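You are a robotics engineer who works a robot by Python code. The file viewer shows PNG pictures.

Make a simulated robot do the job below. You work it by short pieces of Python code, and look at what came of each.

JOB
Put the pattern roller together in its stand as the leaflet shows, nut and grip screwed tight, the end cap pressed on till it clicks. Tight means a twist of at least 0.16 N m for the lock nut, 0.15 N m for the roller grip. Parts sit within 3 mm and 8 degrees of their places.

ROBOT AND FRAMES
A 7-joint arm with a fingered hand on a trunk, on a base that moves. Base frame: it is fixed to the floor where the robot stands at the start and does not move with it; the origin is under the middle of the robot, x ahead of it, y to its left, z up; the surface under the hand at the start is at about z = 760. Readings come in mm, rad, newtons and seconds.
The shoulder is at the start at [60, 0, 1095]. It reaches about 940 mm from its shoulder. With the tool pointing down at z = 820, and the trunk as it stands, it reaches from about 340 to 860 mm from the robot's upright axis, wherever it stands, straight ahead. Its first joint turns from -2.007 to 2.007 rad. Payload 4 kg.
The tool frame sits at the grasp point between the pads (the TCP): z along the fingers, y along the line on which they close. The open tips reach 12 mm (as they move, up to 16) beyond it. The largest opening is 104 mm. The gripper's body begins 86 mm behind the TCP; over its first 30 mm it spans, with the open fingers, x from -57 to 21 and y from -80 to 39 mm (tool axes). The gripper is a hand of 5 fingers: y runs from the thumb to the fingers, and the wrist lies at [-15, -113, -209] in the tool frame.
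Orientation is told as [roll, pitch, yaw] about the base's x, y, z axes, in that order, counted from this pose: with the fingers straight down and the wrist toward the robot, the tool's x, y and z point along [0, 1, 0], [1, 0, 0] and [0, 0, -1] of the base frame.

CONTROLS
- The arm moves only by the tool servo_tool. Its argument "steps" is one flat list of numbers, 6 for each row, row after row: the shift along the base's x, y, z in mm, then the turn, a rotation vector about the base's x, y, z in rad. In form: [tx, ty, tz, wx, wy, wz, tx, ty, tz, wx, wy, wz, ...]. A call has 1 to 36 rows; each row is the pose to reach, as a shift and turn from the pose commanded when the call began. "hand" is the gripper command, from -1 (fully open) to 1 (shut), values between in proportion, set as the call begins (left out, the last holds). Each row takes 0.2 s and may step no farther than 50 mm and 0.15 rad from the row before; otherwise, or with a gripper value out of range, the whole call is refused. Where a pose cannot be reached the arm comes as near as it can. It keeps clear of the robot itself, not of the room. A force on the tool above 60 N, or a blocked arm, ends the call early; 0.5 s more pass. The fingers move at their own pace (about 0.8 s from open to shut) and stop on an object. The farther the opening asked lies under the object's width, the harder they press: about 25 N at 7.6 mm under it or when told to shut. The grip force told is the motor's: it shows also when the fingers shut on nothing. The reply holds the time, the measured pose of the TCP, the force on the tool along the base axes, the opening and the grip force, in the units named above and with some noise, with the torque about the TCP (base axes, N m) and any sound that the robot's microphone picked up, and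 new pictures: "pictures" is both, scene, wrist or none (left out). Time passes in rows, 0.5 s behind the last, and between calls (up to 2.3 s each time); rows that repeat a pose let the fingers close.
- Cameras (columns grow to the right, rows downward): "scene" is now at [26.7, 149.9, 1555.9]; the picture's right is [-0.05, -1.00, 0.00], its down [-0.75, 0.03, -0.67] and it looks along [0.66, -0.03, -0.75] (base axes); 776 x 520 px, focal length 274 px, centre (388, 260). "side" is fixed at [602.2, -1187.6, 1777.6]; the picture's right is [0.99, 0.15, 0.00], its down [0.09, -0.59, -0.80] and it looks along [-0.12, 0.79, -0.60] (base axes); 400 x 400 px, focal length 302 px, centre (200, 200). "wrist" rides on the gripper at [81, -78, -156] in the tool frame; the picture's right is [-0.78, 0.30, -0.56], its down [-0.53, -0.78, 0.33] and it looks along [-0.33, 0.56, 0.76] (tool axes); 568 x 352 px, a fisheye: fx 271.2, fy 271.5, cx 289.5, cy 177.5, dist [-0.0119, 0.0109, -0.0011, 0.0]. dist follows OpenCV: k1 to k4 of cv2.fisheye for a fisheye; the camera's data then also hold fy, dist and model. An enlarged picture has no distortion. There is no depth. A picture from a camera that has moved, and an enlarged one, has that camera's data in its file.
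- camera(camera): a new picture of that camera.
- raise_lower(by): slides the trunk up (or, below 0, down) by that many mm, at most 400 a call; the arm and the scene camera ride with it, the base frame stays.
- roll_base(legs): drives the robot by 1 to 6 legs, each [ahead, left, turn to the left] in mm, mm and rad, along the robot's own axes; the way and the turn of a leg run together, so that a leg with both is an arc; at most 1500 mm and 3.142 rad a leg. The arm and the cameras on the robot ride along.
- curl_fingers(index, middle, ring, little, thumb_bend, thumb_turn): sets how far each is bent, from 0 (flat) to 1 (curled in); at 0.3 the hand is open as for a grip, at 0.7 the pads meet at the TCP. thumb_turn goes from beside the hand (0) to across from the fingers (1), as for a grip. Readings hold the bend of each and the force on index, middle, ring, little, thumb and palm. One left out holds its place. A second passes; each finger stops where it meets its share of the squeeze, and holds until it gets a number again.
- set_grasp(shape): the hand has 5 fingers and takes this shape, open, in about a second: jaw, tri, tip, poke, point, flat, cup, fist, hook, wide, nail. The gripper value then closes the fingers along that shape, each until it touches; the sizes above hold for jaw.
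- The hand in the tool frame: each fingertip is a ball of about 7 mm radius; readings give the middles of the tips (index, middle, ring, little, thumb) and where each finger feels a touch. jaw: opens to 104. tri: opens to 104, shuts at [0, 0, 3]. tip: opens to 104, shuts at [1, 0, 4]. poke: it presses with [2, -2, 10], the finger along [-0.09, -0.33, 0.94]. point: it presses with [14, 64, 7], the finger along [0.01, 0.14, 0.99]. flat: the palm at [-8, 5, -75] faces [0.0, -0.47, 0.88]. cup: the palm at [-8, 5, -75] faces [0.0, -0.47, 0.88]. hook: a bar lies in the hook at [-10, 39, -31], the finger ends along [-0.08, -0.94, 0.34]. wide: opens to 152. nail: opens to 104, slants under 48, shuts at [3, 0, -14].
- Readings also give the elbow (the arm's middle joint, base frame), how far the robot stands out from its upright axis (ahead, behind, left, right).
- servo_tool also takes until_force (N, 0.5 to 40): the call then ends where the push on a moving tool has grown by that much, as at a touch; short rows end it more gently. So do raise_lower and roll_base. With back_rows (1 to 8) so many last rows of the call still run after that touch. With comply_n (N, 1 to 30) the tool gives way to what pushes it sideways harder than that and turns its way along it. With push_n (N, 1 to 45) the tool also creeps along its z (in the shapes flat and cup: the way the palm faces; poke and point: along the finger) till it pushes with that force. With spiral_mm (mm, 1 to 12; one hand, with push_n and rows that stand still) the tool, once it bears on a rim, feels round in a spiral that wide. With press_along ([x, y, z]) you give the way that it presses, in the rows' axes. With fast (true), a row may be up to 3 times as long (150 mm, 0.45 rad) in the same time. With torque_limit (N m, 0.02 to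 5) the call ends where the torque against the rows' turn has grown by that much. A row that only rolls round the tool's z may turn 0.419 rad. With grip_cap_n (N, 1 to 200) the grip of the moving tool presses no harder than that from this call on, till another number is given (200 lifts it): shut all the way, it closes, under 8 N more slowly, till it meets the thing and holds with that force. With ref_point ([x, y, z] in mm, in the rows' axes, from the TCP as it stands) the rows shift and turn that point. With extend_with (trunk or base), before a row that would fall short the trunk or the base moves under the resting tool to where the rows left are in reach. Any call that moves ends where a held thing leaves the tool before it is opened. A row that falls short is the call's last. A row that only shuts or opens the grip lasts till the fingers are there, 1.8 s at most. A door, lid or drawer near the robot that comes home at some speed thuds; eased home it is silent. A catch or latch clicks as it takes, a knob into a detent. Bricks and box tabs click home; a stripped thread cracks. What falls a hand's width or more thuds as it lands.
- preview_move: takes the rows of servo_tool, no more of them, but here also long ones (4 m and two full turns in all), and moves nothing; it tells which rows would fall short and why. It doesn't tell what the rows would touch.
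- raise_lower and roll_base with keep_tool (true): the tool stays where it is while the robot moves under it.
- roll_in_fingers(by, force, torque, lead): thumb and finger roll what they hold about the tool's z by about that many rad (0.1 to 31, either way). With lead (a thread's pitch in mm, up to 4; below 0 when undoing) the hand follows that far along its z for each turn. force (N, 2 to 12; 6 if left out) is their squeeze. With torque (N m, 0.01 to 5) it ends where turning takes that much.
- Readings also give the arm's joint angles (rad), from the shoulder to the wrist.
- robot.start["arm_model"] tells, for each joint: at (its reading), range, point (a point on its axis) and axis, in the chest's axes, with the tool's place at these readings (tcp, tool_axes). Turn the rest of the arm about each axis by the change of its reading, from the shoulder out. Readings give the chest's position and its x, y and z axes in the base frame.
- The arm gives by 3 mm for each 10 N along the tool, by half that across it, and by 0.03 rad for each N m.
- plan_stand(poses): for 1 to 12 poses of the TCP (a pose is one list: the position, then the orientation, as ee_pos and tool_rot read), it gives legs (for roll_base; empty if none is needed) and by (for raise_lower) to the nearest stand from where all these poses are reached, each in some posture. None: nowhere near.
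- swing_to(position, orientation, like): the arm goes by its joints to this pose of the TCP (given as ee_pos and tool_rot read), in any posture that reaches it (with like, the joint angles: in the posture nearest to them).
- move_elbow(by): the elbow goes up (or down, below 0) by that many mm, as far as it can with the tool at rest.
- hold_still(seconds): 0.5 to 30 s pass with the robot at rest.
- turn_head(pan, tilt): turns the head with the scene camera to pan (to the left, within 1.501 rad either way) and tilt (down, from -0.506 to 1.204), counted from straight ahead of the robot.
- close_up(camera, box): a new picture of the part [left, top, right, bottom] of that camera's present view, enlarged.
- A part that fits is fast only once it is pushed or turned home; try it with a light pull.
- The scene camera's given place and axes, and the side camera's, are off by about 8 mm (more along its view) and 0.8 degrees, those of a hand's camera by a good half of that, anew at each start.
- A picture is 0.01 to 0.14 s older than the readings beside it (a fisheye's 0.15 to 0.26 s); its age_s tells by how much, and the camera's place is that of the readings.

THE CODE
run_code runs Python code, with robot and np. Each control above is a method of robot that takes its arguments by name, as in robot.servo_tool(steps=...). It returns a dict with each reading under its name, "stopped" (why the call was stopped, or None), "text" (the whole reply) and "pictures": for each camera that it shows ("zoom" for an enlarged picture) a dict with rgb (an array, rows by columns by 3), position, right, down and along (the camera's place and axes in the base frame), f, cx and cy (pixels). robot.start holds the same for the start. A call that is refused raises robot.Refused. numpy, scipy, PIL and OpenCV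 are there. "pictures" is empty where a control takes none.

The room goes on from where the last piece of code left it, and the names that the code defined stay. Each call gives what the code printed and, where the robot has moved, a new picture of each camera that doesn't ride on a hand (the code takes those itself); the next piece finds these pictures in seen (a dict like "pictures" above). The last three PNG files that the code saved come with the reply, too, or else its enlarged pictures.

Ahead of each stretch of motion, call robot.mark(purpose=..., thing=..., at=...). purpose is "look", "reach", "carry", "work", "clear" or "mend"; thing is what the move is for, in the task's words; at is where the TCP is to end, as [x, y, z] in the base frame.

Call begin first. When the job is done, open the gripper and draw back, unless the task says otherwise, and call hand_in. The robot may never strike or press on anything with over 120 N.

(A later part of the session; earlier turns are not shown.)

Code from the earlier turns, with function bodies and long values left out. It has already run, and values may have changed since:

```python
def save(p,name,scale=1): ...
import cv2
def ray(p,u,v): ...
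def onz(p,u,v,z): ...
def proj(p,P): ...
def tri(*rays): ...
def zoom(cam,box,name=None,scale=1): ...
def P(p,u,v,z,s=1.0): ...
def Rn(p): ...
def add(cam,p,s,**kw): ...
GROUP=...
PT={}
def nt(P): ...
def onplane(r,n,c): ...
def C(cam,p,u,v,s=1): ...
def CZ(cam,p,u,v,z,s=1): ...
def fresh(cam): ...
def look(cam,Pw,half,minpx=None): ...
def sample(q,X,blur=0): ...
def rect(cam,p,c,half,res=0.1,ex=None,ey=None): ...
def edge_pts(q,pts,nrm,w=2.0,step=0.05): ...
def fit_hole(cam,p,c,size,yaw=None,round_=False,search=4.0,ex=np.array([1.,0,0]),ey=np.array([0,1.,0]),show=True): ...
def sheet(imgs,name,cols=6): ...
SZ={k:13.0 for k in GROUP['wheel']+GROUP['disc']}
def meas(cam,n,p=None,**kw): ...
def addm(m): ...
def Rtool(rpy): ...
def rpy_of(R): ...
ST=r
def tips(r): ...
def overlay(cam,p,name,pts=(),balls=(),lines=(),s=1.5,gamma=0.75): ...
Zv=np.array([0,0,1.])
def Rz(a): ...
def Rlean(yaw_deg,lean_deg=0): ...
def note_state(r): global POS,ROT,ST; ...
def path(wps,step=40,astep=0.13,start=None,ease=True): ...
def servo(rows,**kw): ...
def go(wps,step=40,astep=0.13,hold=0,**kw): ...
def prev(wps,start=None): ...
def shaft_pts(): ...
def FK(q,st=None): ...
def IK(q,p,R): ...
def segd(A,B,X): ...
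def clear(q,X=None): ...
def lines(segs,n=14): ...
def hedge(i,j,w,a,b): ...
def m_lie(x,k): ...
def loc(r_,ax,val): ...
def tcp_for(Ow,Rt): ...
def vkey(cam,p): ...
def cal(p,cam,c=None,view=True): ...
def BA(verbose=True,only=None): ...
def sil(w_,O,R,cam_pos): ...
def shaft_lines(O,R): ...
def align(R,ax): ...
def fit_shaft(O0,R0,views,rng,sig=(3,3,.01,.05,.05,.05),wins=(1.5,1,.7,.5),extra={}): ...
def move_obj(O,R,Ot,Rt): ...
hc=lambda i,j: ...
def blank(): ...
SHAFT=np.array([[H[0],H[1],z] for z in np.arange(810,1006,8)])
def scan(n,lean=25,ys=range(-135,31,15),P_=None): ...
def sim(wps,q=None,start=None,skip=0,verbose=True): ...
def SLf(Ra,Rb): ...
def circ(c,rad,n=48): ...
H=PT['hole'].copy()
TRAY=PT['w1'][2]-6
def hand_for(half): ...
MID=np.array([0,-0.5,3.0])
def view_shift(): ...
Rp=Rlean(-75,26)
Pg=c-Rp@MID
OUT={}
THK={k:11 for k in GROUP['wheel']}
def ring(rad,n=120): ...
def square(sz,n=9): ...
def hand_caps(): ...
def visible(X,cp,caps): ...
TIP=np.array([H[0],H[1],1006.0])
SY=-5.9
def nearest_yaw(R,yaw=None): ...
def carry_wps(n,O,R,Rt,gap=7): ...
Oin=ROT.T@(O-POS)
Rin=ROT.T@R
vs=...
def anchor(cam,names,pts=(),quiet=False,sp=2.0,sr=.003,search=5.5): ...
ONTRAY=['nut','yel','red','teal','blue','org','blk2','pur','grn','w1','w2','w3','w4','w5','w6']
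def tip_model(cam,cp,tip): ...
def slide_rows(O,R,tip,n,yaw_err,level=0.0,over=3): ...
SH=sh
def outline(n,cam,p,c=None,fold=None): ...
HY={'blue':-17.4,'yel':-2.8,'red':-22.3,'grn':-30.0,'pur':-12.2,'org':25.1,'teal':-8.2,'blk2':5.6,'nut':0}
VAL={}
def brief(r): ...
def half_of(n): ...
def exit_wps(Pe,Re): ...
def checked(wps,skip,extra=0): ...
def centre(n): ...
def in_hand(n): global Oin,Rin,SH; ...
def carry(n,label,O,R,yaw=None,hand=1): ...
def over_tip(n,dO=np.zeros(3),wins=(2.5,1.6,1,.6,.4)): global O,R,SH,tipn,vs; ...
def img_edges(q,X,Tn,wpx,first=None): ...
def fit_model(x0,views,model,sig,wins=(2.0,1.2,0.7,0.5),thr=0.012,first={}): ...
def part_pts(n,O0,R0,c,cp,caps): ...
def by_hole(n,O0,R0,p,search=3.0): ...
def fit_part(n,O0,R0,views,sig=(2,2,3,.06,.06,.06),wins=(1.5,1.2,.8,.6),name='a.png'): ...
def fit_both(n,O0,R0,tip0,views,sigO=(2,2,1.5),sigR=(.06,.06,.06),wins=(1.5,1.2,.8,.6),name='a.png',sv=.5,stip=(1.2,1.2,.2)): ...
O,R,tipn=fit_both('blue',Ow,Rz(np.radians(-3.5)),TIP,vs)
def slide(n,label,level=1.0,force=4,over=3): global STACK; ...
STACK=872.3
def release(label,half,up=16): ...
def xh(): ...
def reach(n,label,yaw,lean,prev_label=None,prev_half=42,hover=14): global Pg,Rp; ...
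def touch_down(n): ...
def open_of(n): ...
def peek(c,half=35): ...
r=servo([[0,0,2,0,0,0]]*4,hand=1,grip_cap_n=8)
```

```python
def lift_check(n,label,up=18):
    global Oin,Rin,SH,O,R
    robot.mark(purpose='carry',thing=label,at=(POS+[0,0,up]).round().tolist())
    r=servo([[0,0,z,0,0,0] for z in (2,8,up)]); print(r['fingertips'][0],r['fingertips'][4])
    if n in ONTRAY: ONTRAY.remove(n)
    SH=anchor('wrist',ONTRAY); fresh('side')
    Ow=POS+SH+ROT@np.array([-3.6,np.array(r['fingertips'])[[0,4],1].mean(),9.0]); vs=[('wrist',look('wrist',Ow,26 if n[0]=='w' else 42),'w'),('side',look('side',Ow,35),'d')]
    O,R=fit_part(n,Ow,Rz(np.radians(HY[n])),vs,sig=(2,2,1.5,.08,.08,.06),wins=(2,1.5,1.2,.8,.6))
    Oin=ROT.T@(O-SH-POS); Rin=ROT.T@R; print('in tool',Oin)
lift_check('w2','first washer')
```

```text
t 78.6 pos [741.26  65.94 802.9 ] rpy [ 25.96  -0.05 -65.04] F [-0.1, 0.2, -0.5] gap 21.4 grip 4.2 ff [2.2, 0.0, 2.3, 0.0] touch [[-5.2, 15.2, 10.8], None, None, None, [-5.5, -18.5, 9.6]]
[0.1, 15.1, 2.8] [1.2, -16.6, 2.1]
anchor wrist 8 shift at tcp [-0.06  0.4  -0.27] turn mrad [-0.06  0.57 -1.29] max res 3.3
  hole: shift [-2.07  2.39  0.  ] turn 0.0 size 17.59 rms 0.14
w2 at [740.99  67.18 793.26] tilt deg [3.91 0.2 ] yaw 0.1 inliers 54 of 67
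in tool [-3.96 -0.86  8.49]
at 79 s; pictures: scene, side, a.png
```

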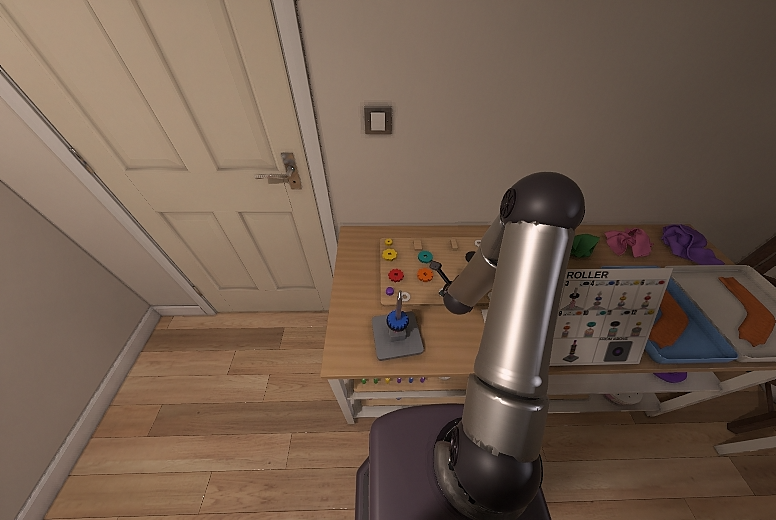

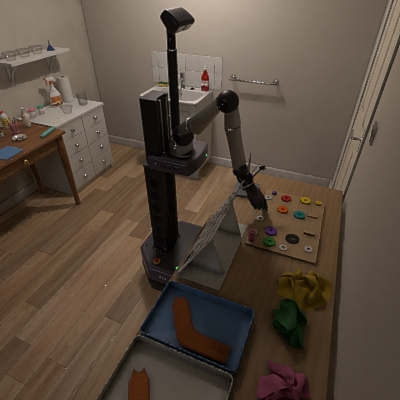

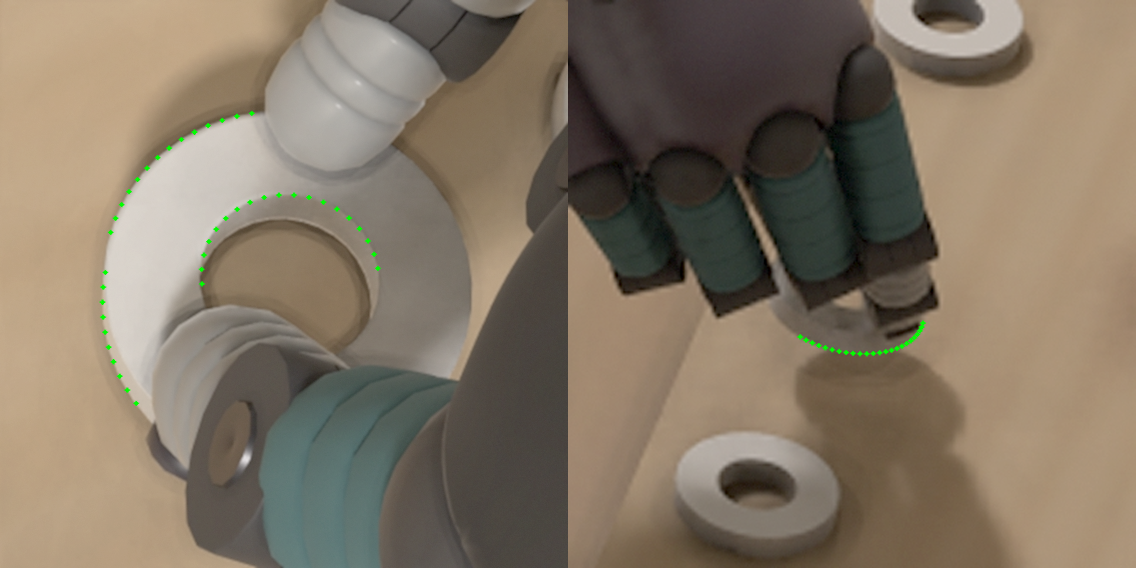

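```python
def part_pts(n,O0,R0,c,cp,caps):
    cl=R0.T@(cp-O0); X,Tn=OUT[n]; X=X.copy(); fs=np.ones(len(X),bool)
    nr=np.c_[Tn[:,1],-Tn[:,0],0*Tn[:,0]]; face=((cl-X)*nr).sum(1)>0
    if n[:3]=='blk' or n[0]=='w': X[face,2]=-THK[n]; fs[:]=False
    Xh,Th=ring(SZ[n]/2,48) if (n[0]=='w' or n=='nut') else square(SZ[n])
    X=np.r_[X,Xh];Tn=np.r_[Tn,-Th]; fs=np.r_[fs,np.ones(len(Xh),bool)&(n[0]!='w')]
    if n[0]=='w' and c=='wrist':
        far=(Xh[:,:2]@cl[:2])<-0.55*SZ[n]/2*np.linalg.norm(cl[:2]); X=np.r_[X,Xh[far]-[0,0,6]];Tn=np.r_[Tn,Th[far]];fs=np.r_[fs,np.zeros(far.sum(),bool)]
    W_=X@R0.T+O0; ok=visible(W_,cp,caps)
    if c=='wrist':
        L=(W_-POS)@ROT; ok&=~((L[:,0]<-11)&(L[:,1]<(22 if n[0]!='w' and n!='nut' else -3)))
    return X[ok],Tn[ok],fs[ok]
O,R=fit_part('w2',O,R,vs,sig=(2,2,1.5,.08,.08,.06),wins=(1,.8,.6),name=None); Oin=ROT.T@(O-SH-POS); Rin=ROT.T@R
def carry2(n,label,yaw=None):
    Rt=nearest_yaw(R) if yaw is None else Rz(np.radians(yaw-np.degrees(rpy_of(ROT)[2])))@align(R,Zv)
    wps=carry_wps(n,O-SH,R,Rt,gap=6); rows=checked(wps,-5,1)
    robot.mark(purpose='carry',thing=label,at=wps[-1][0].round().tolist())
    r=servo(rows); print(r['joint angles'],r['fingertips'][0],r['fingertips'][4])
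def over_tip(n,dO=np.zeros(3)):
    global SH,O,R,tipn,vs
    fresh('side'); SH=anchor('wrist',ONTRAY); Ow=POS+SH+ROT@Oin+dO
    vs=[('wrist',look('wrist',Ow,40 if n[0]!='w' and n!='nut' else 25),'w'),('side',look('side',Ow-[0,0,14],45),'d')]
    O,R,tipn=fit_both(n,Ow,ROT@Rin,TIP,vs)
    print('in-hand change',ROT.T@(O-SH-POS)-Oin)
carry2('w2','first washer',-83); over_tip('w2')
```

```text
hole: shift [-2.97  2.58  0.19] turn 0.0 size 20.64 rms 0.03
w2 at [738.05  69.81 793.42] tilt deg [5.87 0.41] yaw 0.1 inliers 6 of 50
11 rows; easel {'fore': 98, 'wrist': 80, 'palm': 81, 'cam': 166, 'fing': 78} shaft {'fore': 88, 'wrist': 71, 'palm': 79, 'cam': 101, 'fing': 56} ik err 0.000 q [-0.55  0.04  0.19  2.33  2.   -0.96 -0.22] elbow [ 298.59  246.78 1445.19]
t 81.4 pos [ 643.8   261.2  1029.47] rpy [ 31.37  -2.36 -83.  ] F [-0.1, 0.9, 0.1] gap 20.5 grip 3.2 ff [1.6, 0.0, 1.8, 0.0] touch [[-5.8, 15.9, 11.9], None, None, None, [-5.0, -16.8, 9.4]]
[-0.518, 0.026, 0.22, 2.337, 2.012, -0.962, -0.236] [-0.5, 14.5, 3.3] [0.2, -15.8, 2.9]
anchor wrist 12 shift at tcp [ 2.28  1.16 -0.27] turn mrad [ 0.64 -0.74 -1.93] max res 0.3
  hole: shift [ 1.82 -0.31 -0.  ] turn 0.0 size 19.11 rms 0.20
w2 part-tip [ 0.89  0.03 13.01] tilt deg [1.89 0.25] yaw -17.8 sd [0.6  0.75 3.44] inliers 70 of 169 tip [ 645.67  264.91 1005.99] view [ 0.18 -0.02 -0.03] tip pts [0, 40]
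in-hand change [0.71 1.56 1.36]
at 81 s; pictures: scene, side, a.png
```

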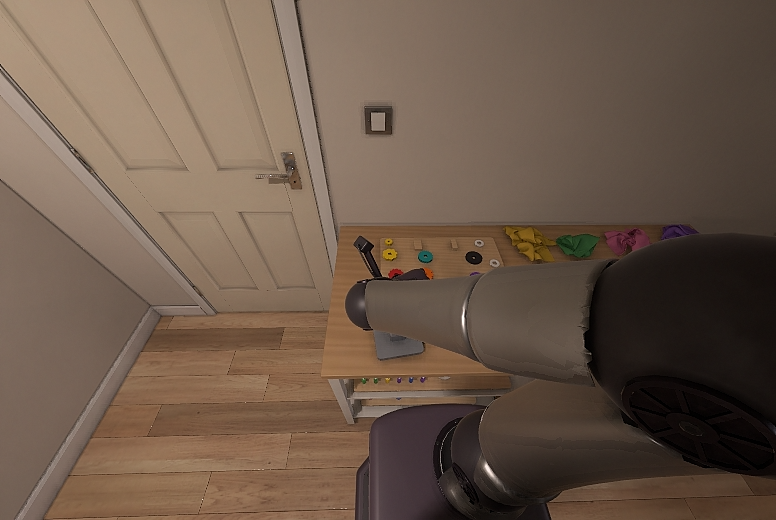

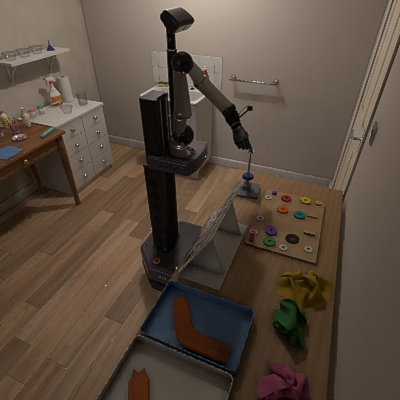

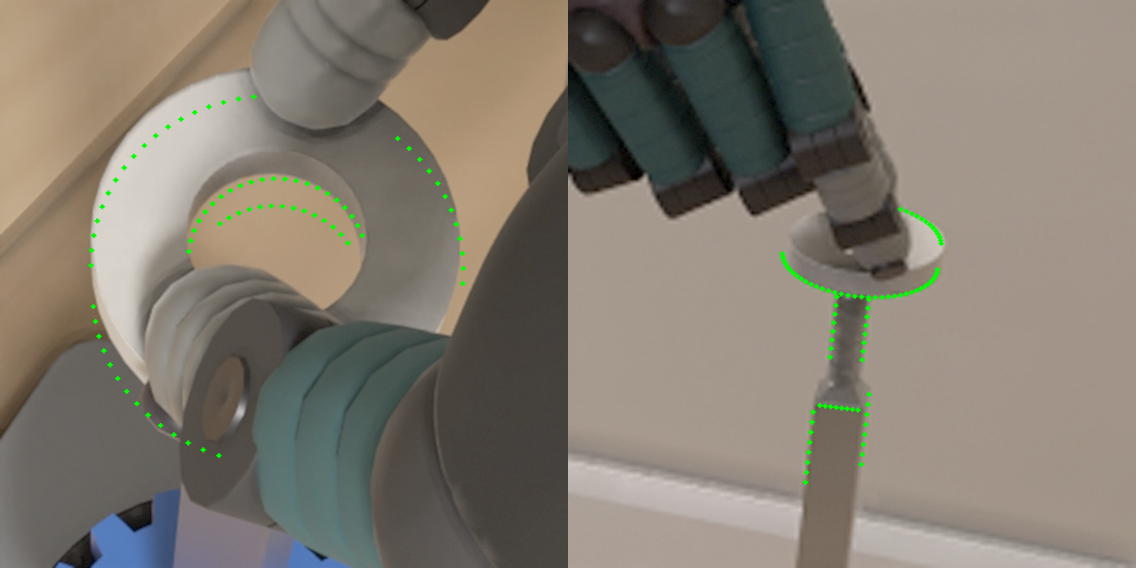

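```python
_by_hole=by_hole
def by_hole(n,O0,R0,p,search=3.0):
    if n[0]!='w' and n[:3]!='blk': return _by_hole(n,O0,R0,p,search)
    q=cal(p,'wrist'); X,Tn,_=part_pts(n,O0,R0,'wrist',q['position'],hand_caps())
    im=cv2.GaussianBlur(np.sqrt(p['rgb'].astype(np.float32)+4),(0,0),2.0); gx=np.gradient(im,axis=1);gy=np.gradient(im,axis=0); best=(-1,)
    for dx in np.arange(-search,search+.01,.4):
        for dy in np.arange(-search,search+.01,.4):
            W_=X@R0.T+O0+[dx,dy,0]; uv=proj(q,W_); t_=proj(q,W_+0.1*Tn@R0.T)-uv; t_/=np.linalg.norm(t_,axis=1)[:,None]
            i=np.clip(uv.astype(int),0,im.shape[0]-1); sc=np.sqrt(np.linalg.norm(-gx[i[:,1],i[:,0]]*t_[:,1:]+gy[i[:,1],i[:,0]]*t_[:,:1],axis=1)).mean()
            if sc>best[0]: best=(sc,dx,dy)
    print('  coarse shift',np.round(best[1:],1)); return O0+[best[1],best[2],0],R0
Oin=np.array([-3.96,-0.86,8.49]); Ow=POS+SH+ROT@Oin
O,R,tipn=fit_both('w2',Ow,np.eye(3),TIP,vs,sigR=(.08,.08,.01),wins=(1.2,.8,.6)); print(ROT.T@(O-SH-POS))
```

```text
coarse shift [ 0.6 -0.2]
w2 part-tip [ 1.84 -2.2  13.57] tilt deg [-1.13  3.23] yaw 0.0 sd [0.38 0.37 0.57] inliers 144 of 180 tip [ 645.68  264.91 1005.99] view [-0.07  0.07  0.14] tip pts [0, 39]
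[-3.76 -0.57  8.99]
at 81 s; pictures: a.png
```

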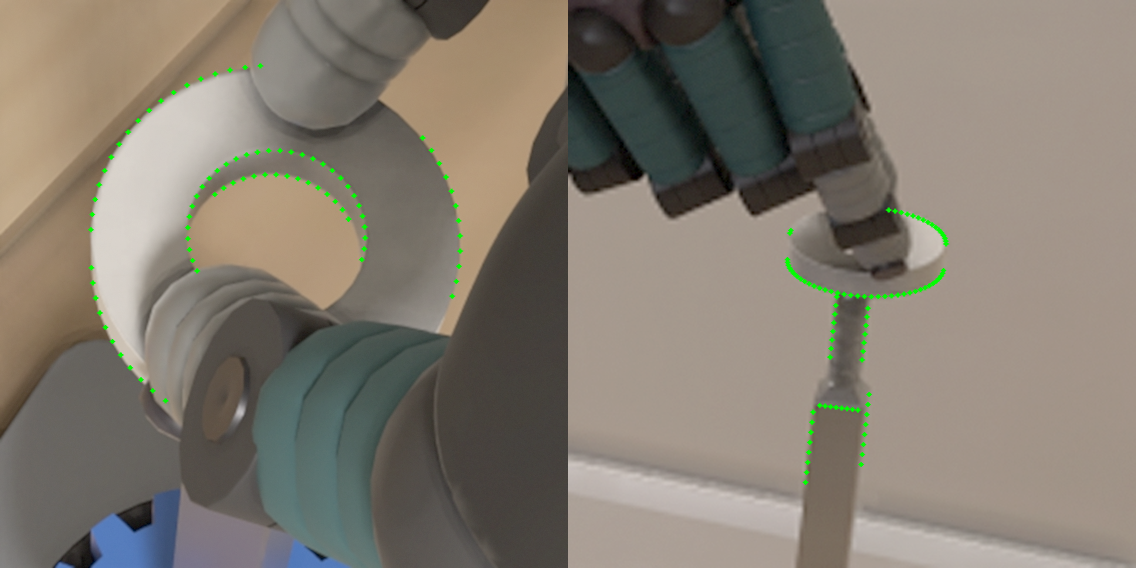

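```python
slide('w2','first washer',force=3)
```

```text
t 88.5 pos [643.27 261.82 889.07] rpy [ 30.57   0.97 -83.09] F [-0.3, 0.3, 0.8] gap 20.0 grip 4.3 ff [3.6, 0.0, 2.7, 0.0] touch [[-3.6, 16.3, 9.8], None, None, None, [-4.7, -16.0, 9.7]]
    stopped in row 17: the force on the tool changed by as much as was asked; the commanded pose now lies on the row's line, as far along as the tool got
down 140.4 of 141.3 [-0.555, 0.506, 0.161, 2.395, 1.536, -0.836, 0.44]
at 89 s; pictures: scene, side, a.png
```

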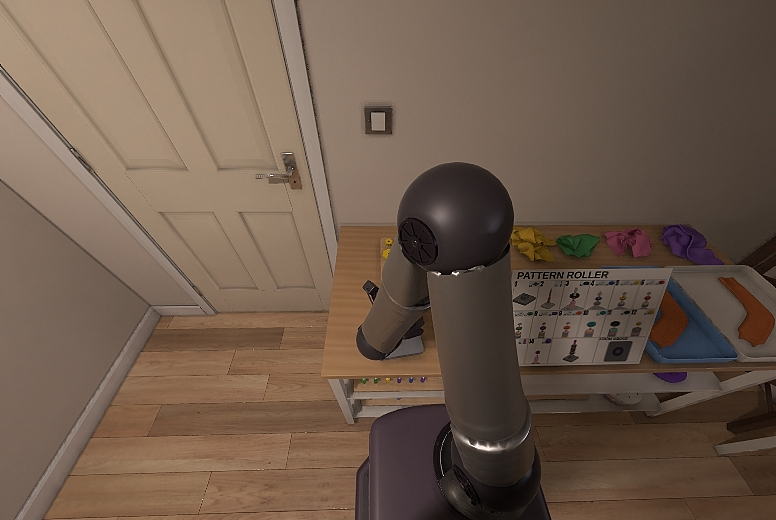

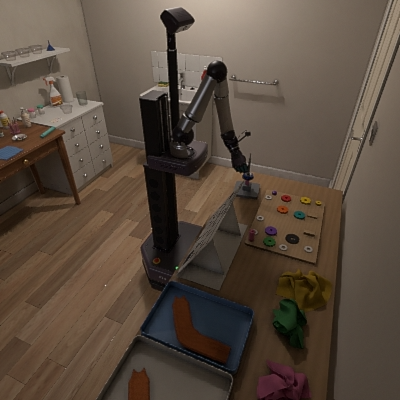

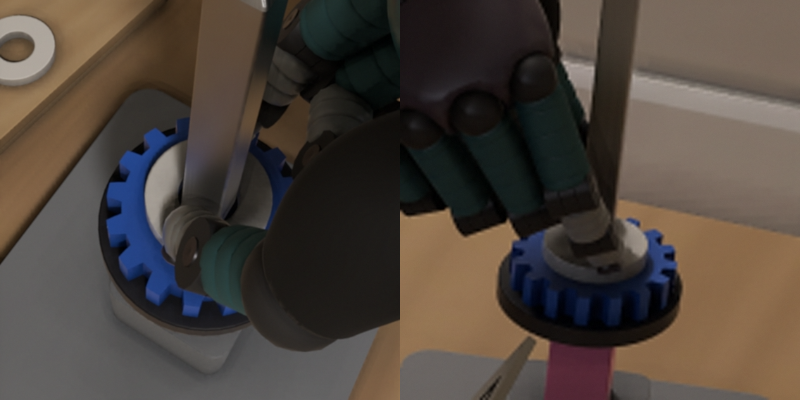

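```python
STACK=878.3
def fetch_wheel(n,label,yaw,lean,prev,prev_half=42):
    global O,R,SH,Oin,Rin
    reach(n,label,yaw,lean,prev,prev_half)
    r=touch_down(n)
    r=servo([[0,0,0.3,0,0,0]],hand=1,grip_cap_n=8); f=np.array(r['fingertips']); print(f[0],f[4])
    assert abs((f[0,1]-f[4,1])/2-VAL[n][2])<3.5 and r['finger forces'][0]>2 and r['finger forces'][4]>2,'grip'
    ONTRAY.remove(n); SH=anchor('wrist',ONTRAY)
    O,R=fit_part(n,PT[n],Rz(np.radians(HY[n])),[('wrist',look('wrist',PT[n],42),'w')],sig=(2,2,.7,.02,.02,.06),name=None)
    Oin=ROT.T@(O-SH-POS); Rin=ROT.T@R; print('in tool',Oin)
    wps=carry_wps(n,O-SH+np.array([1.0,0.8,0]),align(R,Zv),align(nearest_yaw(R),Zv),gap=6); rows=np.vstack([[0,0,3,0,0,0],checked(wps,-5,1)])
    robot.mark(purpose='carry',thing=label,at=wps[-1][0].round().tolist())
    r=servo(rows); print(r['joint angles'])
    over_tip(n)
fetch_wheel('yel','yellow wheel',-70.2,26,'first washer',32)
```

```text
17 rows; easel {'fore': 266, 'wrist': 267, 'palm': 213, 'cam': 340, 'fing': 199} shaft {'fore': 69, 'wrist': 41, 'cam': 80, 'palm': 95, 'fing': 128} ik err 0.000 q [-0.29  1.13 -0.02  1.31  1.75 -0.48 -0.49] elbow [ 600.98  261.84 1245.1 ]
t 90.5 pos [643.85 262.07 900.46] rpy [ 30.51   1.06 -83.1 ] F [-0.5, 0.3, 0.1] gap 48.5 grip 0.0 ff [0.0, 0.1, 0.1, 0.0] touch None
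t 94.5 pos [967.47 193.65 799.15] rpy [ 26.09   0.04 -70.3 ] F [0.3, 0.1, -0.3] gap 70.5 grip 0.0 ff [0.1, 0.0, 0.1, 0.0] touch None
easel 266 shaft 71 [-0.293, 1.117, -0.019, 1.318, 1.747, -0.483, -0.489]
anchor wrist 6 shift at tcp [0.59 2.27 1.  ] turn mrad [ 1.13 -0.51 -0.15] max res 0.4
yel moved [ 0.04 -0.    0.  ] yaw -2.9 offset [ -2.34  -1.3  -15.09]
t 96.4 pos [963.34 192.72 784.91] rpy [ 26.13  -0.01 -70.36] F [-0.1, -0.2, 0.6] gap 71.7 grip 0.0 ff [0.5, 0.0, 0.1, 0.0] touch [[-4.7, 44.4, 10.5], None, None, None, None]
    stopped in row 6: the force on the tool changed by as much as was asked; the commanded pose now lies on the row's line, as far along as the tool got
t 97.5 pos [963.23 192.33 785.4 ] rpy [ 26.14  -0.   -70.36] F [0.2, -0.7, 1.3] gap 60.4 grip 0.0 ff [1.3, 0.0, 0.0, 0.1] touch [[-5.2, 31.9, 11.3], None, None, None, None]
[-0.1 31.2  3.9] [  0.  -44.2   3.3]
Traceback (most recent call last):
  File "code57", line 15, in <module>
    fetch_wheel('yel','yellow wheel',-70.2,26,'first washer',32)
    ~~~~~~~~~~~^^^^^^^^^^^^^^^^^^^^^^^^^^^^^^^^^^^^^^^^^^^^^^^^^
  File "code57", line 7, in fetch_wheel
    assert abs((f[0,1]-f[4,1])/2-VAL[n][2])<3.5 and r['finger forces'][0]>2 and r['finger forces'][4]>2,'grip'
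           ^^^^^^^^^^^^^^^^^^^^^^^^^^^^^^^^^^^^^^^^^^^^^^^^^^^^^^^^^^^^^^^^^^^^^^^^^^^^^^^^^^^^^^^^^^^^
AssertionError: grip
at 98 s; pictures: scene, side, 378_zoom.png, 379_zoom.png, 380_zoom.png
```

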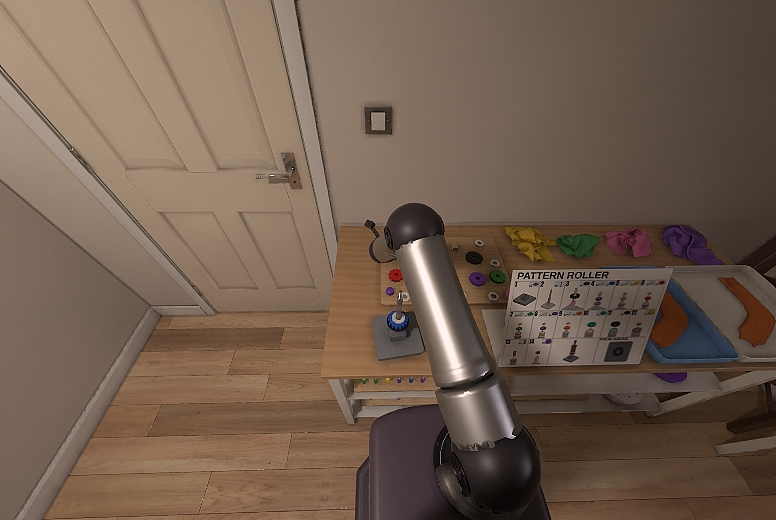

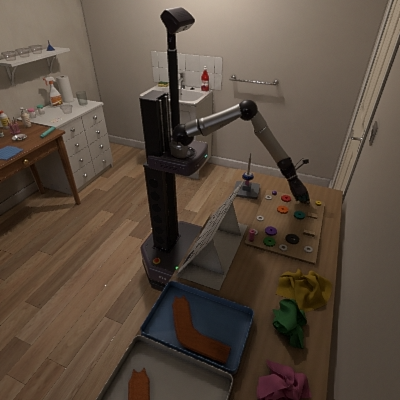

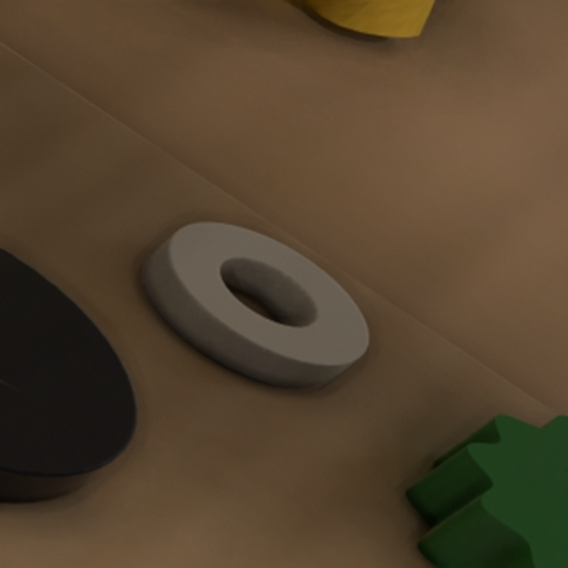

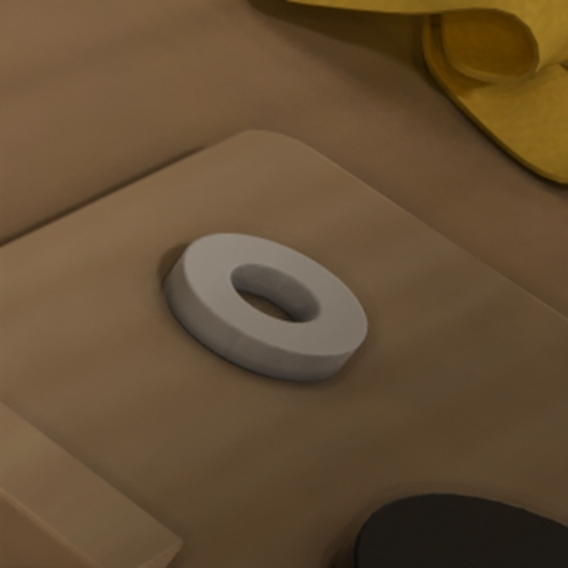

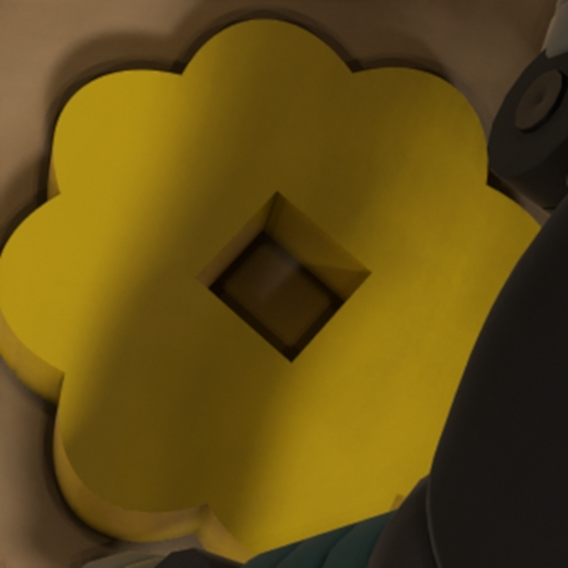

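```python
print(ST['text']); peek(PT['yel'],50)
```

```text
time: 97.5
ee_pos: [963.7, 194.8, 784.8]
tool_rot: [0.456, 0.0, -1.228]
force: [0.2, -0.7, 1.3]
moment: [-0.02, -0.04, -0.02]
finger_gap: 60.4
grip_force: 0.0
shape: tip
bend: [0.51, 0.93, 0.95, 0.96, 0.41, 1.0]
finger forces: [1.3, 0.0, 0.0, 0.0, 0.0, 0.1]
fingertips: [[-0.1, 31.2, 3.9], [-8.8, -4.2, -47.2], [-25.8, -6.8, -54.7], [-37.3, -8.6, -62.1], [0.0, -44.2, 3.3]]
touch: [[-5.2, 31.9, 11.3], -, -, -, -]
joint angles: [-0.302, 1.147, -0.038, 1.314, 1.71, -0.469, -0.435]
elbow: [606.3, 265.3, 1239.3]
joints allow a turn about the tool's z of: [1.92, -0.175]
trunk travel left (down, up): [-675.0, 315.0]
robot x, y, heading: [229.6, 257.4, -0.239]
stands out: [761.0, 276.0, 276.0, 276.0]
chest position: [229.3, 258.7, 1095.0]
chest axes: [[0.9715, -0.2371, -0.002], [0.2371, 0.9715, -0.0011], [0.0022, 0.0006, 1.0]]
head pan, tilt: [-0.047, 0.841]
at 98 s; pictures: a.png
```

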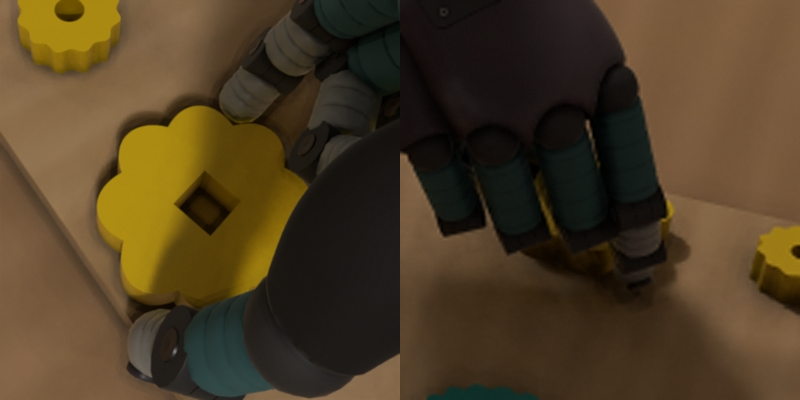

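```python
robot.mark(purpose='reach',thing='yellow wheel',at=POS.round().tolist())
r=servo([[0,0,0.8,0,0,0]]*3,hand=1); print(r['fingertips'],r['bend']); peek(PT['yel'],50)
```

```text
t 99.3 pos [963.23 193.96 785.41] rpy [ 26.18   0.07 -70.3 ] F [0.3, -0.2, -0.6] gap 47.4 grip 8.2 ff [7.3, 0.1, 7.3, 0.0] touch [[0.1, 17.0, 4.3], None, None, None, [-0.6, -38.9, 3.5]]
[[0.1, 20.9, 3.4], [-7.6, -4.0, -55.7], [-25.1, -6.5, -64.1], [-35.5, -6.6, -69.5], [0.0, -44.2, 3.3]] [0.58, 0.99, 1.0, 1.0, 0.44, 0.99]
at 99 s; pictures: scene, side, a.png
```

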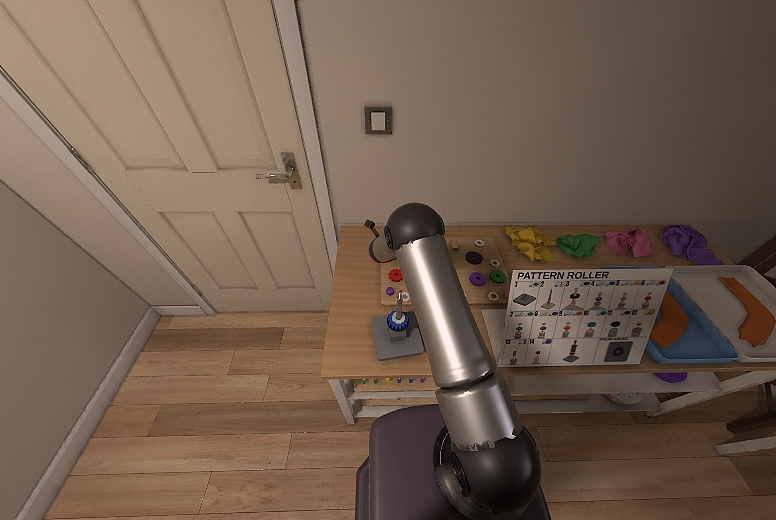

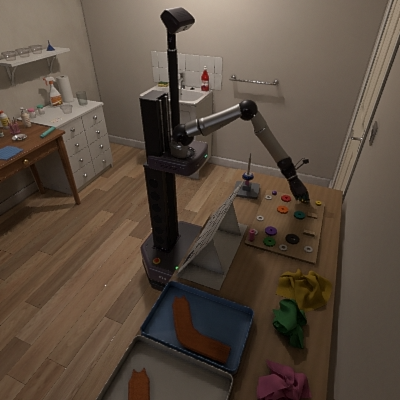

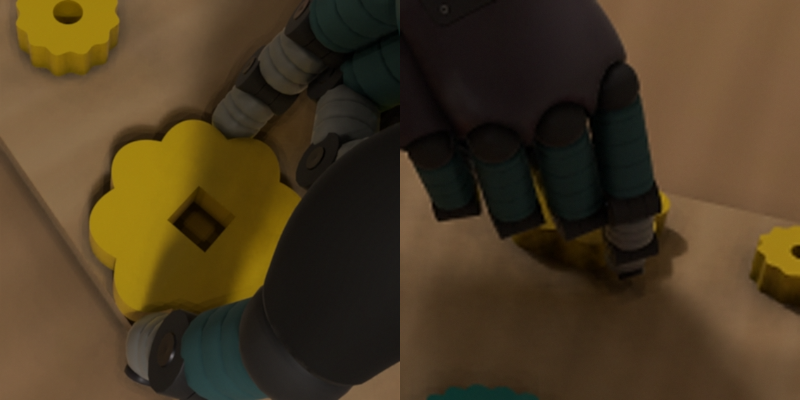

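```python
def to_tip_wheel(n,label):
    global O,R,SH,Oin,Rin
    if n in ONTRAY: ONTRAY.remove(n)
    SH=anchor('wrist',ONTRAY); f=np.array(ST['fingertips'])
    c=POS+SH+ROT@f[[0,4]].mean(0); c[2]=PT[n][2]
    O,R=fit_part(n,c,Rz(np.radians(HY[n])),[('wrist',look('wrist',c,42),'w')],sig=(2,2,.7,.02,.02,.06),name=None)
    Oin=ROT.T@(O-SH-POS); Rin=ROT.T@R; print('in tool',Oin)
    wps=carry_wps(n,O-SH+np.array([1.0,0.8,0]),align(R,Zv),align(nearest_yaw(R),Zv),gap=6); rows=np.vstack([[0,0,3,0,0,0],checked(wps,-5,1)])
    robot.mark(purpose='carry',thing=label,at=wps[-1][0].round().tolist())
    r=servo(rows); print(r['joint angles'],r['fingertips'][0],r['fingertips'][4])
    Oin=Oin+np.array(r['fingertips'])[[0,4]].mean(0)-f[[0,4]].mean(0)
    over_tip(n)
to_tip_wheel('yel','yellow wheel')
```

```text
anchor wrist 6 shift at tcp [ 1.88  1.87 -0.86] turn mrad [0.89 0.4  0.17] max res 0.8
  hole: shift [ 0.7  -1.91  0.  ] turn 0.8 size 12.73 rms 0.01
yel at [963.19 205.92 783.54] tilt deg [ 0.3  -0.44] yaw -1.8 inliers 165 of 168
in tool [  0.98 -10.15   1.62]
14 rows; easel {'fore': 265, 'wrist': 258, 'palm': 211, 'cam': 364, 'fing': 194} shaft {'fore': 71, 'wrist': 71, 'palm': 75, 'cam': 179, 'fing': 90} ik err 0.000 q [-0.43 -0.03  0.19  2.36  2.05 -0.79 -0.51] elbow [ 275.79  241.73 1444.86]
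t 103.0 pos [ 646.12  255.18 1023.19] rpy [ 26.21   0.02 -74.11] F [-0.3, -0.1, -0.7] gap 48.0 grip 8.2 ff [7.5, 0.0, 7.5, 0.1] touch [[1.4, 16.3, 4.3], None, None, None, [-0.5, -39.1, 2.5]]
[-0.4, -0.03, 0.218, 2.356, 2.049, -0.787, -0.511] [1.2, 21.1, 4.8] [0.0, -44.2, 3.3]
anchor wrist 10 shift at tcp [1.14 1.07 1.39] turn mrad [-0.57 -1.04 -0.98] max res 0.3
  hole: shift [-0.77  0.03  0.  ] turn 1.0 size 12.82 rms 0.03
yel part-tip [ 0.23  1.02 17.75] tilt deg [-0.19 -0.08] yaw -4.6 sd [0.13 0.19 0.08] inliers 299 of 319 tip [ 645.54  265.15 1005.83] view [-0.27 -0.7  -0.32] tip pts [19, 34]
in-hand change [-0.82  0.11 -0.85]
at 103 s; pictures: scene, side, a.png
```

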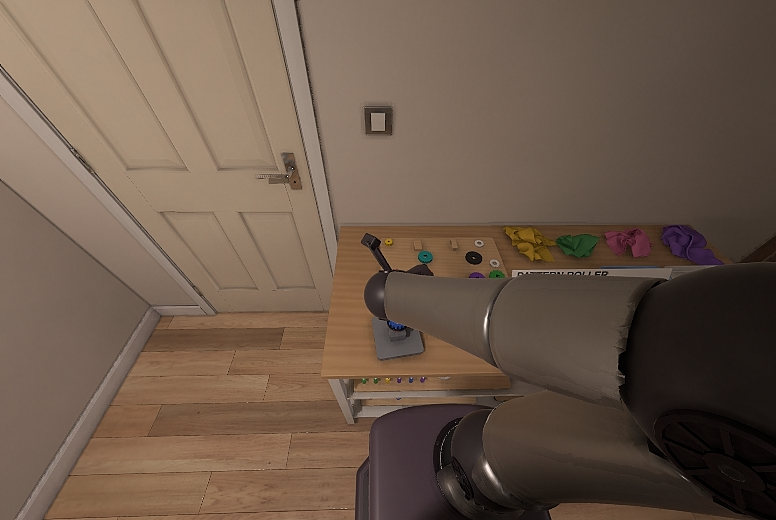

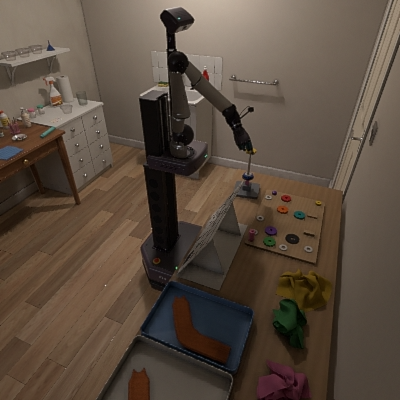

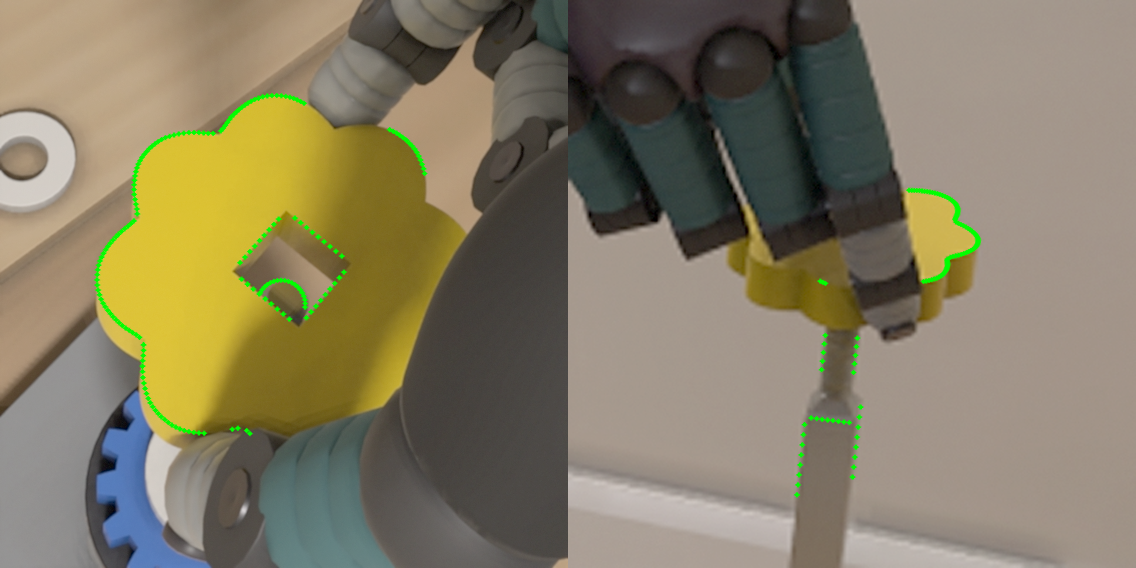

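```python
slide('yel','yellow wheel')
```

```text
t 109.9 pos [645.26 252.26 890.11] rpy [ 26.19  -0.07 -75.66] F [-0.3, 0.5, 1.8] gap 50.4 grip 7.6 ff [7.8, 0.0, 7.6, 0.0] touch [[0.5, 16.5, 4.6], None, None, None, [0.5, -38.2, 3.8]]
    stopped in row 17: the force on the tool changed by as much as was asked; the commanded pose now lies on the row's line, as far along as the tool got
down 133.1 of 134.3 [-0.482, 0.464, 0.152, 2.417, 1.447, -0.766, 0.291]
at 110 s; pictures: scene, side, a.png
```

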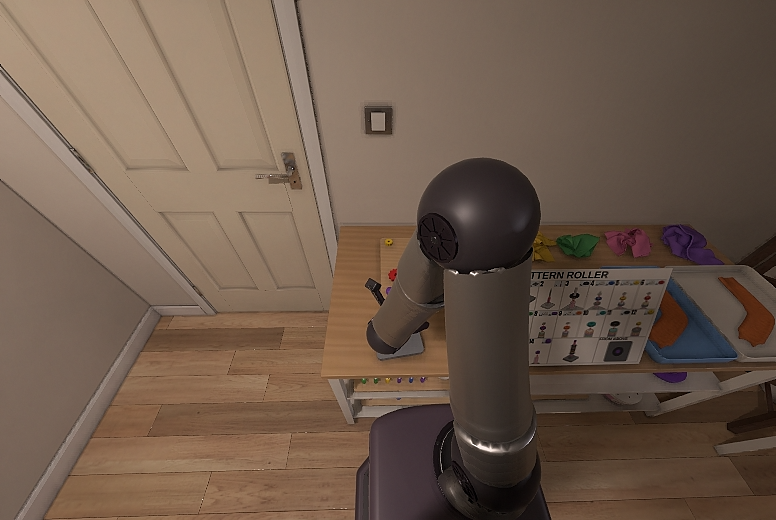

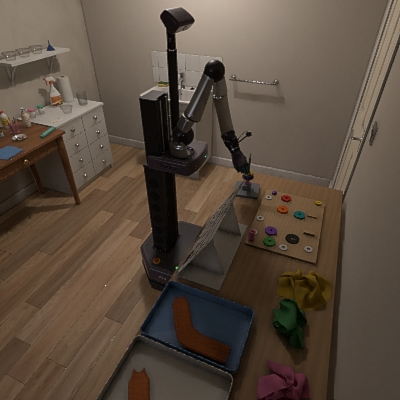

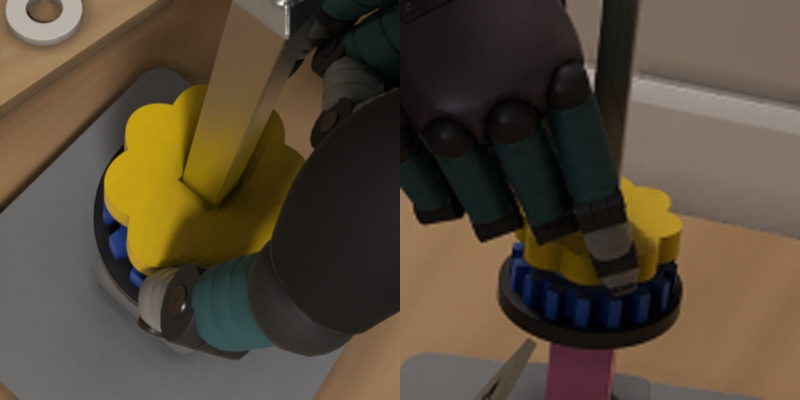

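```python
STACK=889.3
def release(label,half,up=20):
    f=np.array(ST['fingertips']); off=f[[0,4],1].mean(); lat=ROT[:,1]*off*(abs(off)>4); lat[2]=0
    robot.mark(purpose='clear',thing=label,at=(POS+lat+[0,0,up]).round().tolist())
    return servo([[0]*6,np.r_[lat*0.2+[0,0,up*0.35],0,0,0],np.r_[lat+[0,0,up],0,0,0]],hand=hand_for(half+abs(off)*(abs(off)>4)))
def touch_down(n,back):
    d=centre(n); dz=d[2]-THK[n]+9.6
    if n[0]=='w' or n[:3]=='blk': d=d+1.3*xh()
    rows=[[d[0],d[1],min(0,dz+8),0,0,0]]+[[d[0],d[1],dz+z,0,0,0] for z in (4,2,0.5,-1,-2.5,-2.5+back)]
    return servo(rows,until_force=2,back_rows=1)
def grab_flat(n,label,yaw,lean,prev,prev_half=42):
    reach(n,label,yaw,lean,prev,prev_half)
    touch_down(n,1.5)
    r=servo([[0]*6]*2,hand=1,grip_cap_n=8); f=np.array(r['fingertips']); print(f[0],f[4]); peek(PT[n])
    assert r['finger forces'][0]>1 and r['finger forces'][4]>1,'grip'
grab_flat('w3','second washer',-84,26,'yellow wheel')
```

```text
16 rows; easel {'fore': 81, 'wrist': 47, 'palm': 37, 'cam': 125, 'fing': 33} shaft {'fore': 102, 'wrist': 31, 'cam': 75, 'palm': 112, 'fing': 102} ik err 0.000 q [ 0.13  0.87 -0.02  2.05  0.7  -0.58  0.5 ] elbow [ 535.45  146.29 1320.51]
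t 111.9 pos [642.01 264.39 909.26] rpy [ 26.13  -0.04 -75.7 ] F [-0.2, 0.7, -0.1] gap 95.5 grip 0.1 ff [0.0, 0.0, 0.0, 0.0] touch None
t 115.9 pos [721.95   9.16 797.92] rpy [ 25.97  -0.07 -83.98] F [-0.3, 0.1, 0.4] gap 44.6 grip 0.1 ff [0.0, 0.0, 0.0, 0.1] touch None
easel 56 shaft 103 [0.155, 0.869, 0.005, 2.051, 0.716, -0.592, 0.466]
anchor wrist 8 shift at tcp [ 0.26  2.57 -0.54] turn mrad [ 1.36  0.26 -0.06] max res 3.2
w3 moved [-0.05  0.03  0.  ] yaw 0.0 offset [ -2.12  -0.57 -16.73]
t 118.3 pos [720.33  10.83 786.2 ] rpy [ 26.02  -0.05 -84.01] F [-0.1, 0.7, -0.3] gap 44.7 grip 0.0 ff [0.0, 0.0, 0.0, 0.0] touch None
    a touch in row 6; it went on from row 7
t 120.0 pos [719.56   9.94 786.6 ] rpy [ 25.92  -0.05 -84.  ] F [-0.2, -0.3, 2.7] gap 19.8 grip 8.3 ff [4.9, 0.0, 4.6, 0.0] touch [[-4.1, 15.0, 9.7], None, None, None, [-4.0, -17.3, 10.2]]
[ 1.4 14.7  3.8] [  1.2 -16.7   2.5]
at 120 s; pictures: scene, side, a.png
```

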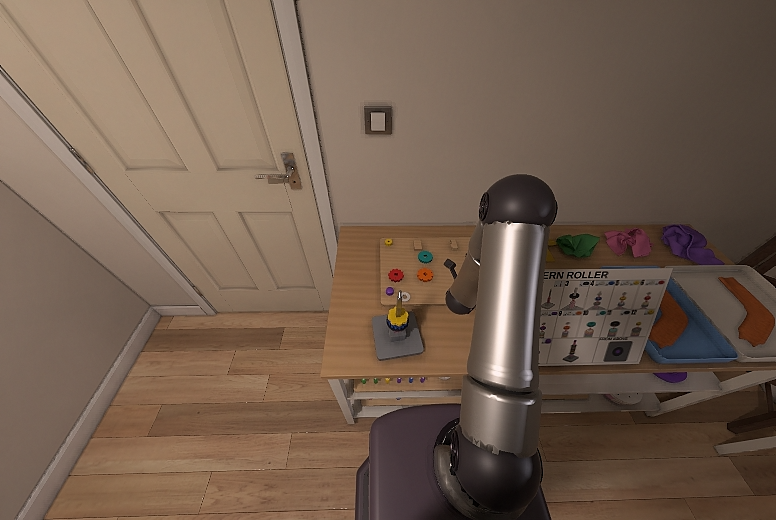

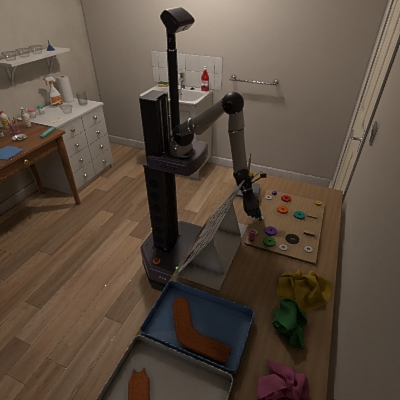

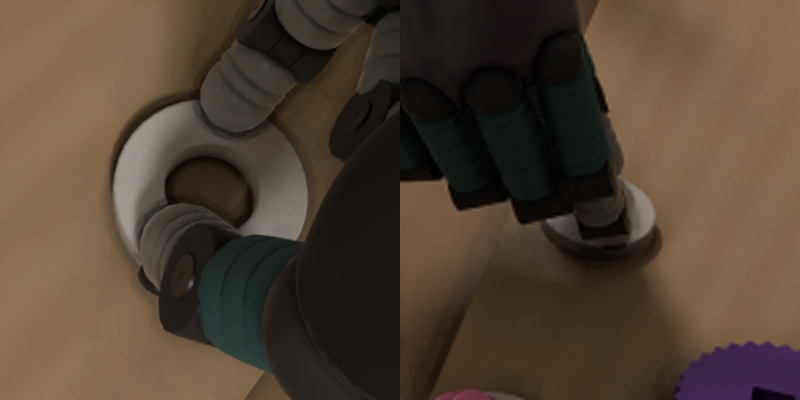

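```python
def to_tip_flat(n,label,yaw,dlean=4.0):
    global Oin,Rin
    if n in ONTRAY: ONTRAY.remove(n)
    f=np.array(ST['fingertips']); ln=np.degrees(rpy_of(ROT)[0]); y0=np.degrees(rpy_of(ROT)[2]); a=np.radians(ln)
    Oin=np.array([-8.5*np.sin(a),f[[0,4],1].mean(),1.3+8.5*np.cos(a)]); Rin=Rlean(y0,ln+dlean).T@Rz(np.radians(HY[n]))
    Rt=Rlean(yaw,ln+dlean)@Rin if yaw is not None else nearest_yaw(Rz(np.radians(HY[n])))
    wps=carry_wps(n,POS+ROT@Oin+np.array([1.2,1.0,0]),ROT@Rin,Rt,gap=6); rows=checked(wps,-5,1)
    rows=np.vstack([[0,0,2,0,0,0],[0,0,7,0,0,0],rows])
    robot.mark(purpose='carry',thing=label,at=wps[-1][0].round().tolist())
    r=servo(rows); print(r['joint angles'],r['fingertips'][0],r['fingertips'][4])
    over_tip(n)
def over_tip(n,dO=np.zeros(3)):
    global SH,O,R,tipn,vs
    fresh('side'); SH=anchor('wrist',ONTRAY); Ow=POS+SH+ROT@Oin+dO; wsh=n[0]=='w'
    vs=[('wrist',look('wrist',Ow,40 if not wsh and n!='nut' else 25),'w'),('side',look('side',Ow-[0,0,14],45),'d')]
    O,R,tipn=fit_both(n,Ow,ROT@Rin,TIP,vs,sigR=(.08,.08,.01 if wsh else .06))
    print('in-hand change',ROT.T@(O-SH-POS)-Oin)
to_tip_flat('w3','second washer',-86)
```

```text
13 rows; easel {'fore': 81, 'wrist': 52, 'palm': 42, 'cam': 128, 'fing': 40} shaft {'fore': 91, 'wrist': 83, 'palm': 91, 'cam': 132, 'fing': 55} ik err 0.000 q [-0.54  0.04  0.2   2.31  2.09 -0.98 -0.26] elbow [ 298.95  246.64 1445.62]
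t 124.4 pos [ 643.89  265.24 1026.58] rpy [ 29.71   0.17 -85.87] F [-0.7, -0.1, 0.0] gap 21.4 grip 3.6 ff [1.5, 0.0, 1.9, 0.1] touch [[-4.0, 15.5, 10.4], None, None, None, [-6.1, -17.9, 10.9]]
[-0.513, 0.037, 0.22, 2.3, 2.098, -0.974, -0.278] [1.6, 14.9, 3.0] [-0.2, -17.1, 3.1]
anchor wrist 10 shift at tcp [1.13 1.31 0.93] turn mrad [-1.26 -0.12  1.28] max res 0.3
  coarse shift [-0.2 -0.6]
w3 part-tip [ 0.48  1.55 11.93] tilt deg [0.08 1.63] yaw -1.9 sd [0.33 0.34 0.57] inliers 154 of 196 tip [ 645.76  265.15 1005.87] view [ 0.19 -0.25  0.38] tip pts [21, 40]
in-hand change [-0.03  0.97  0.09]
at 124 s; pictures: scene, side, a.png
```

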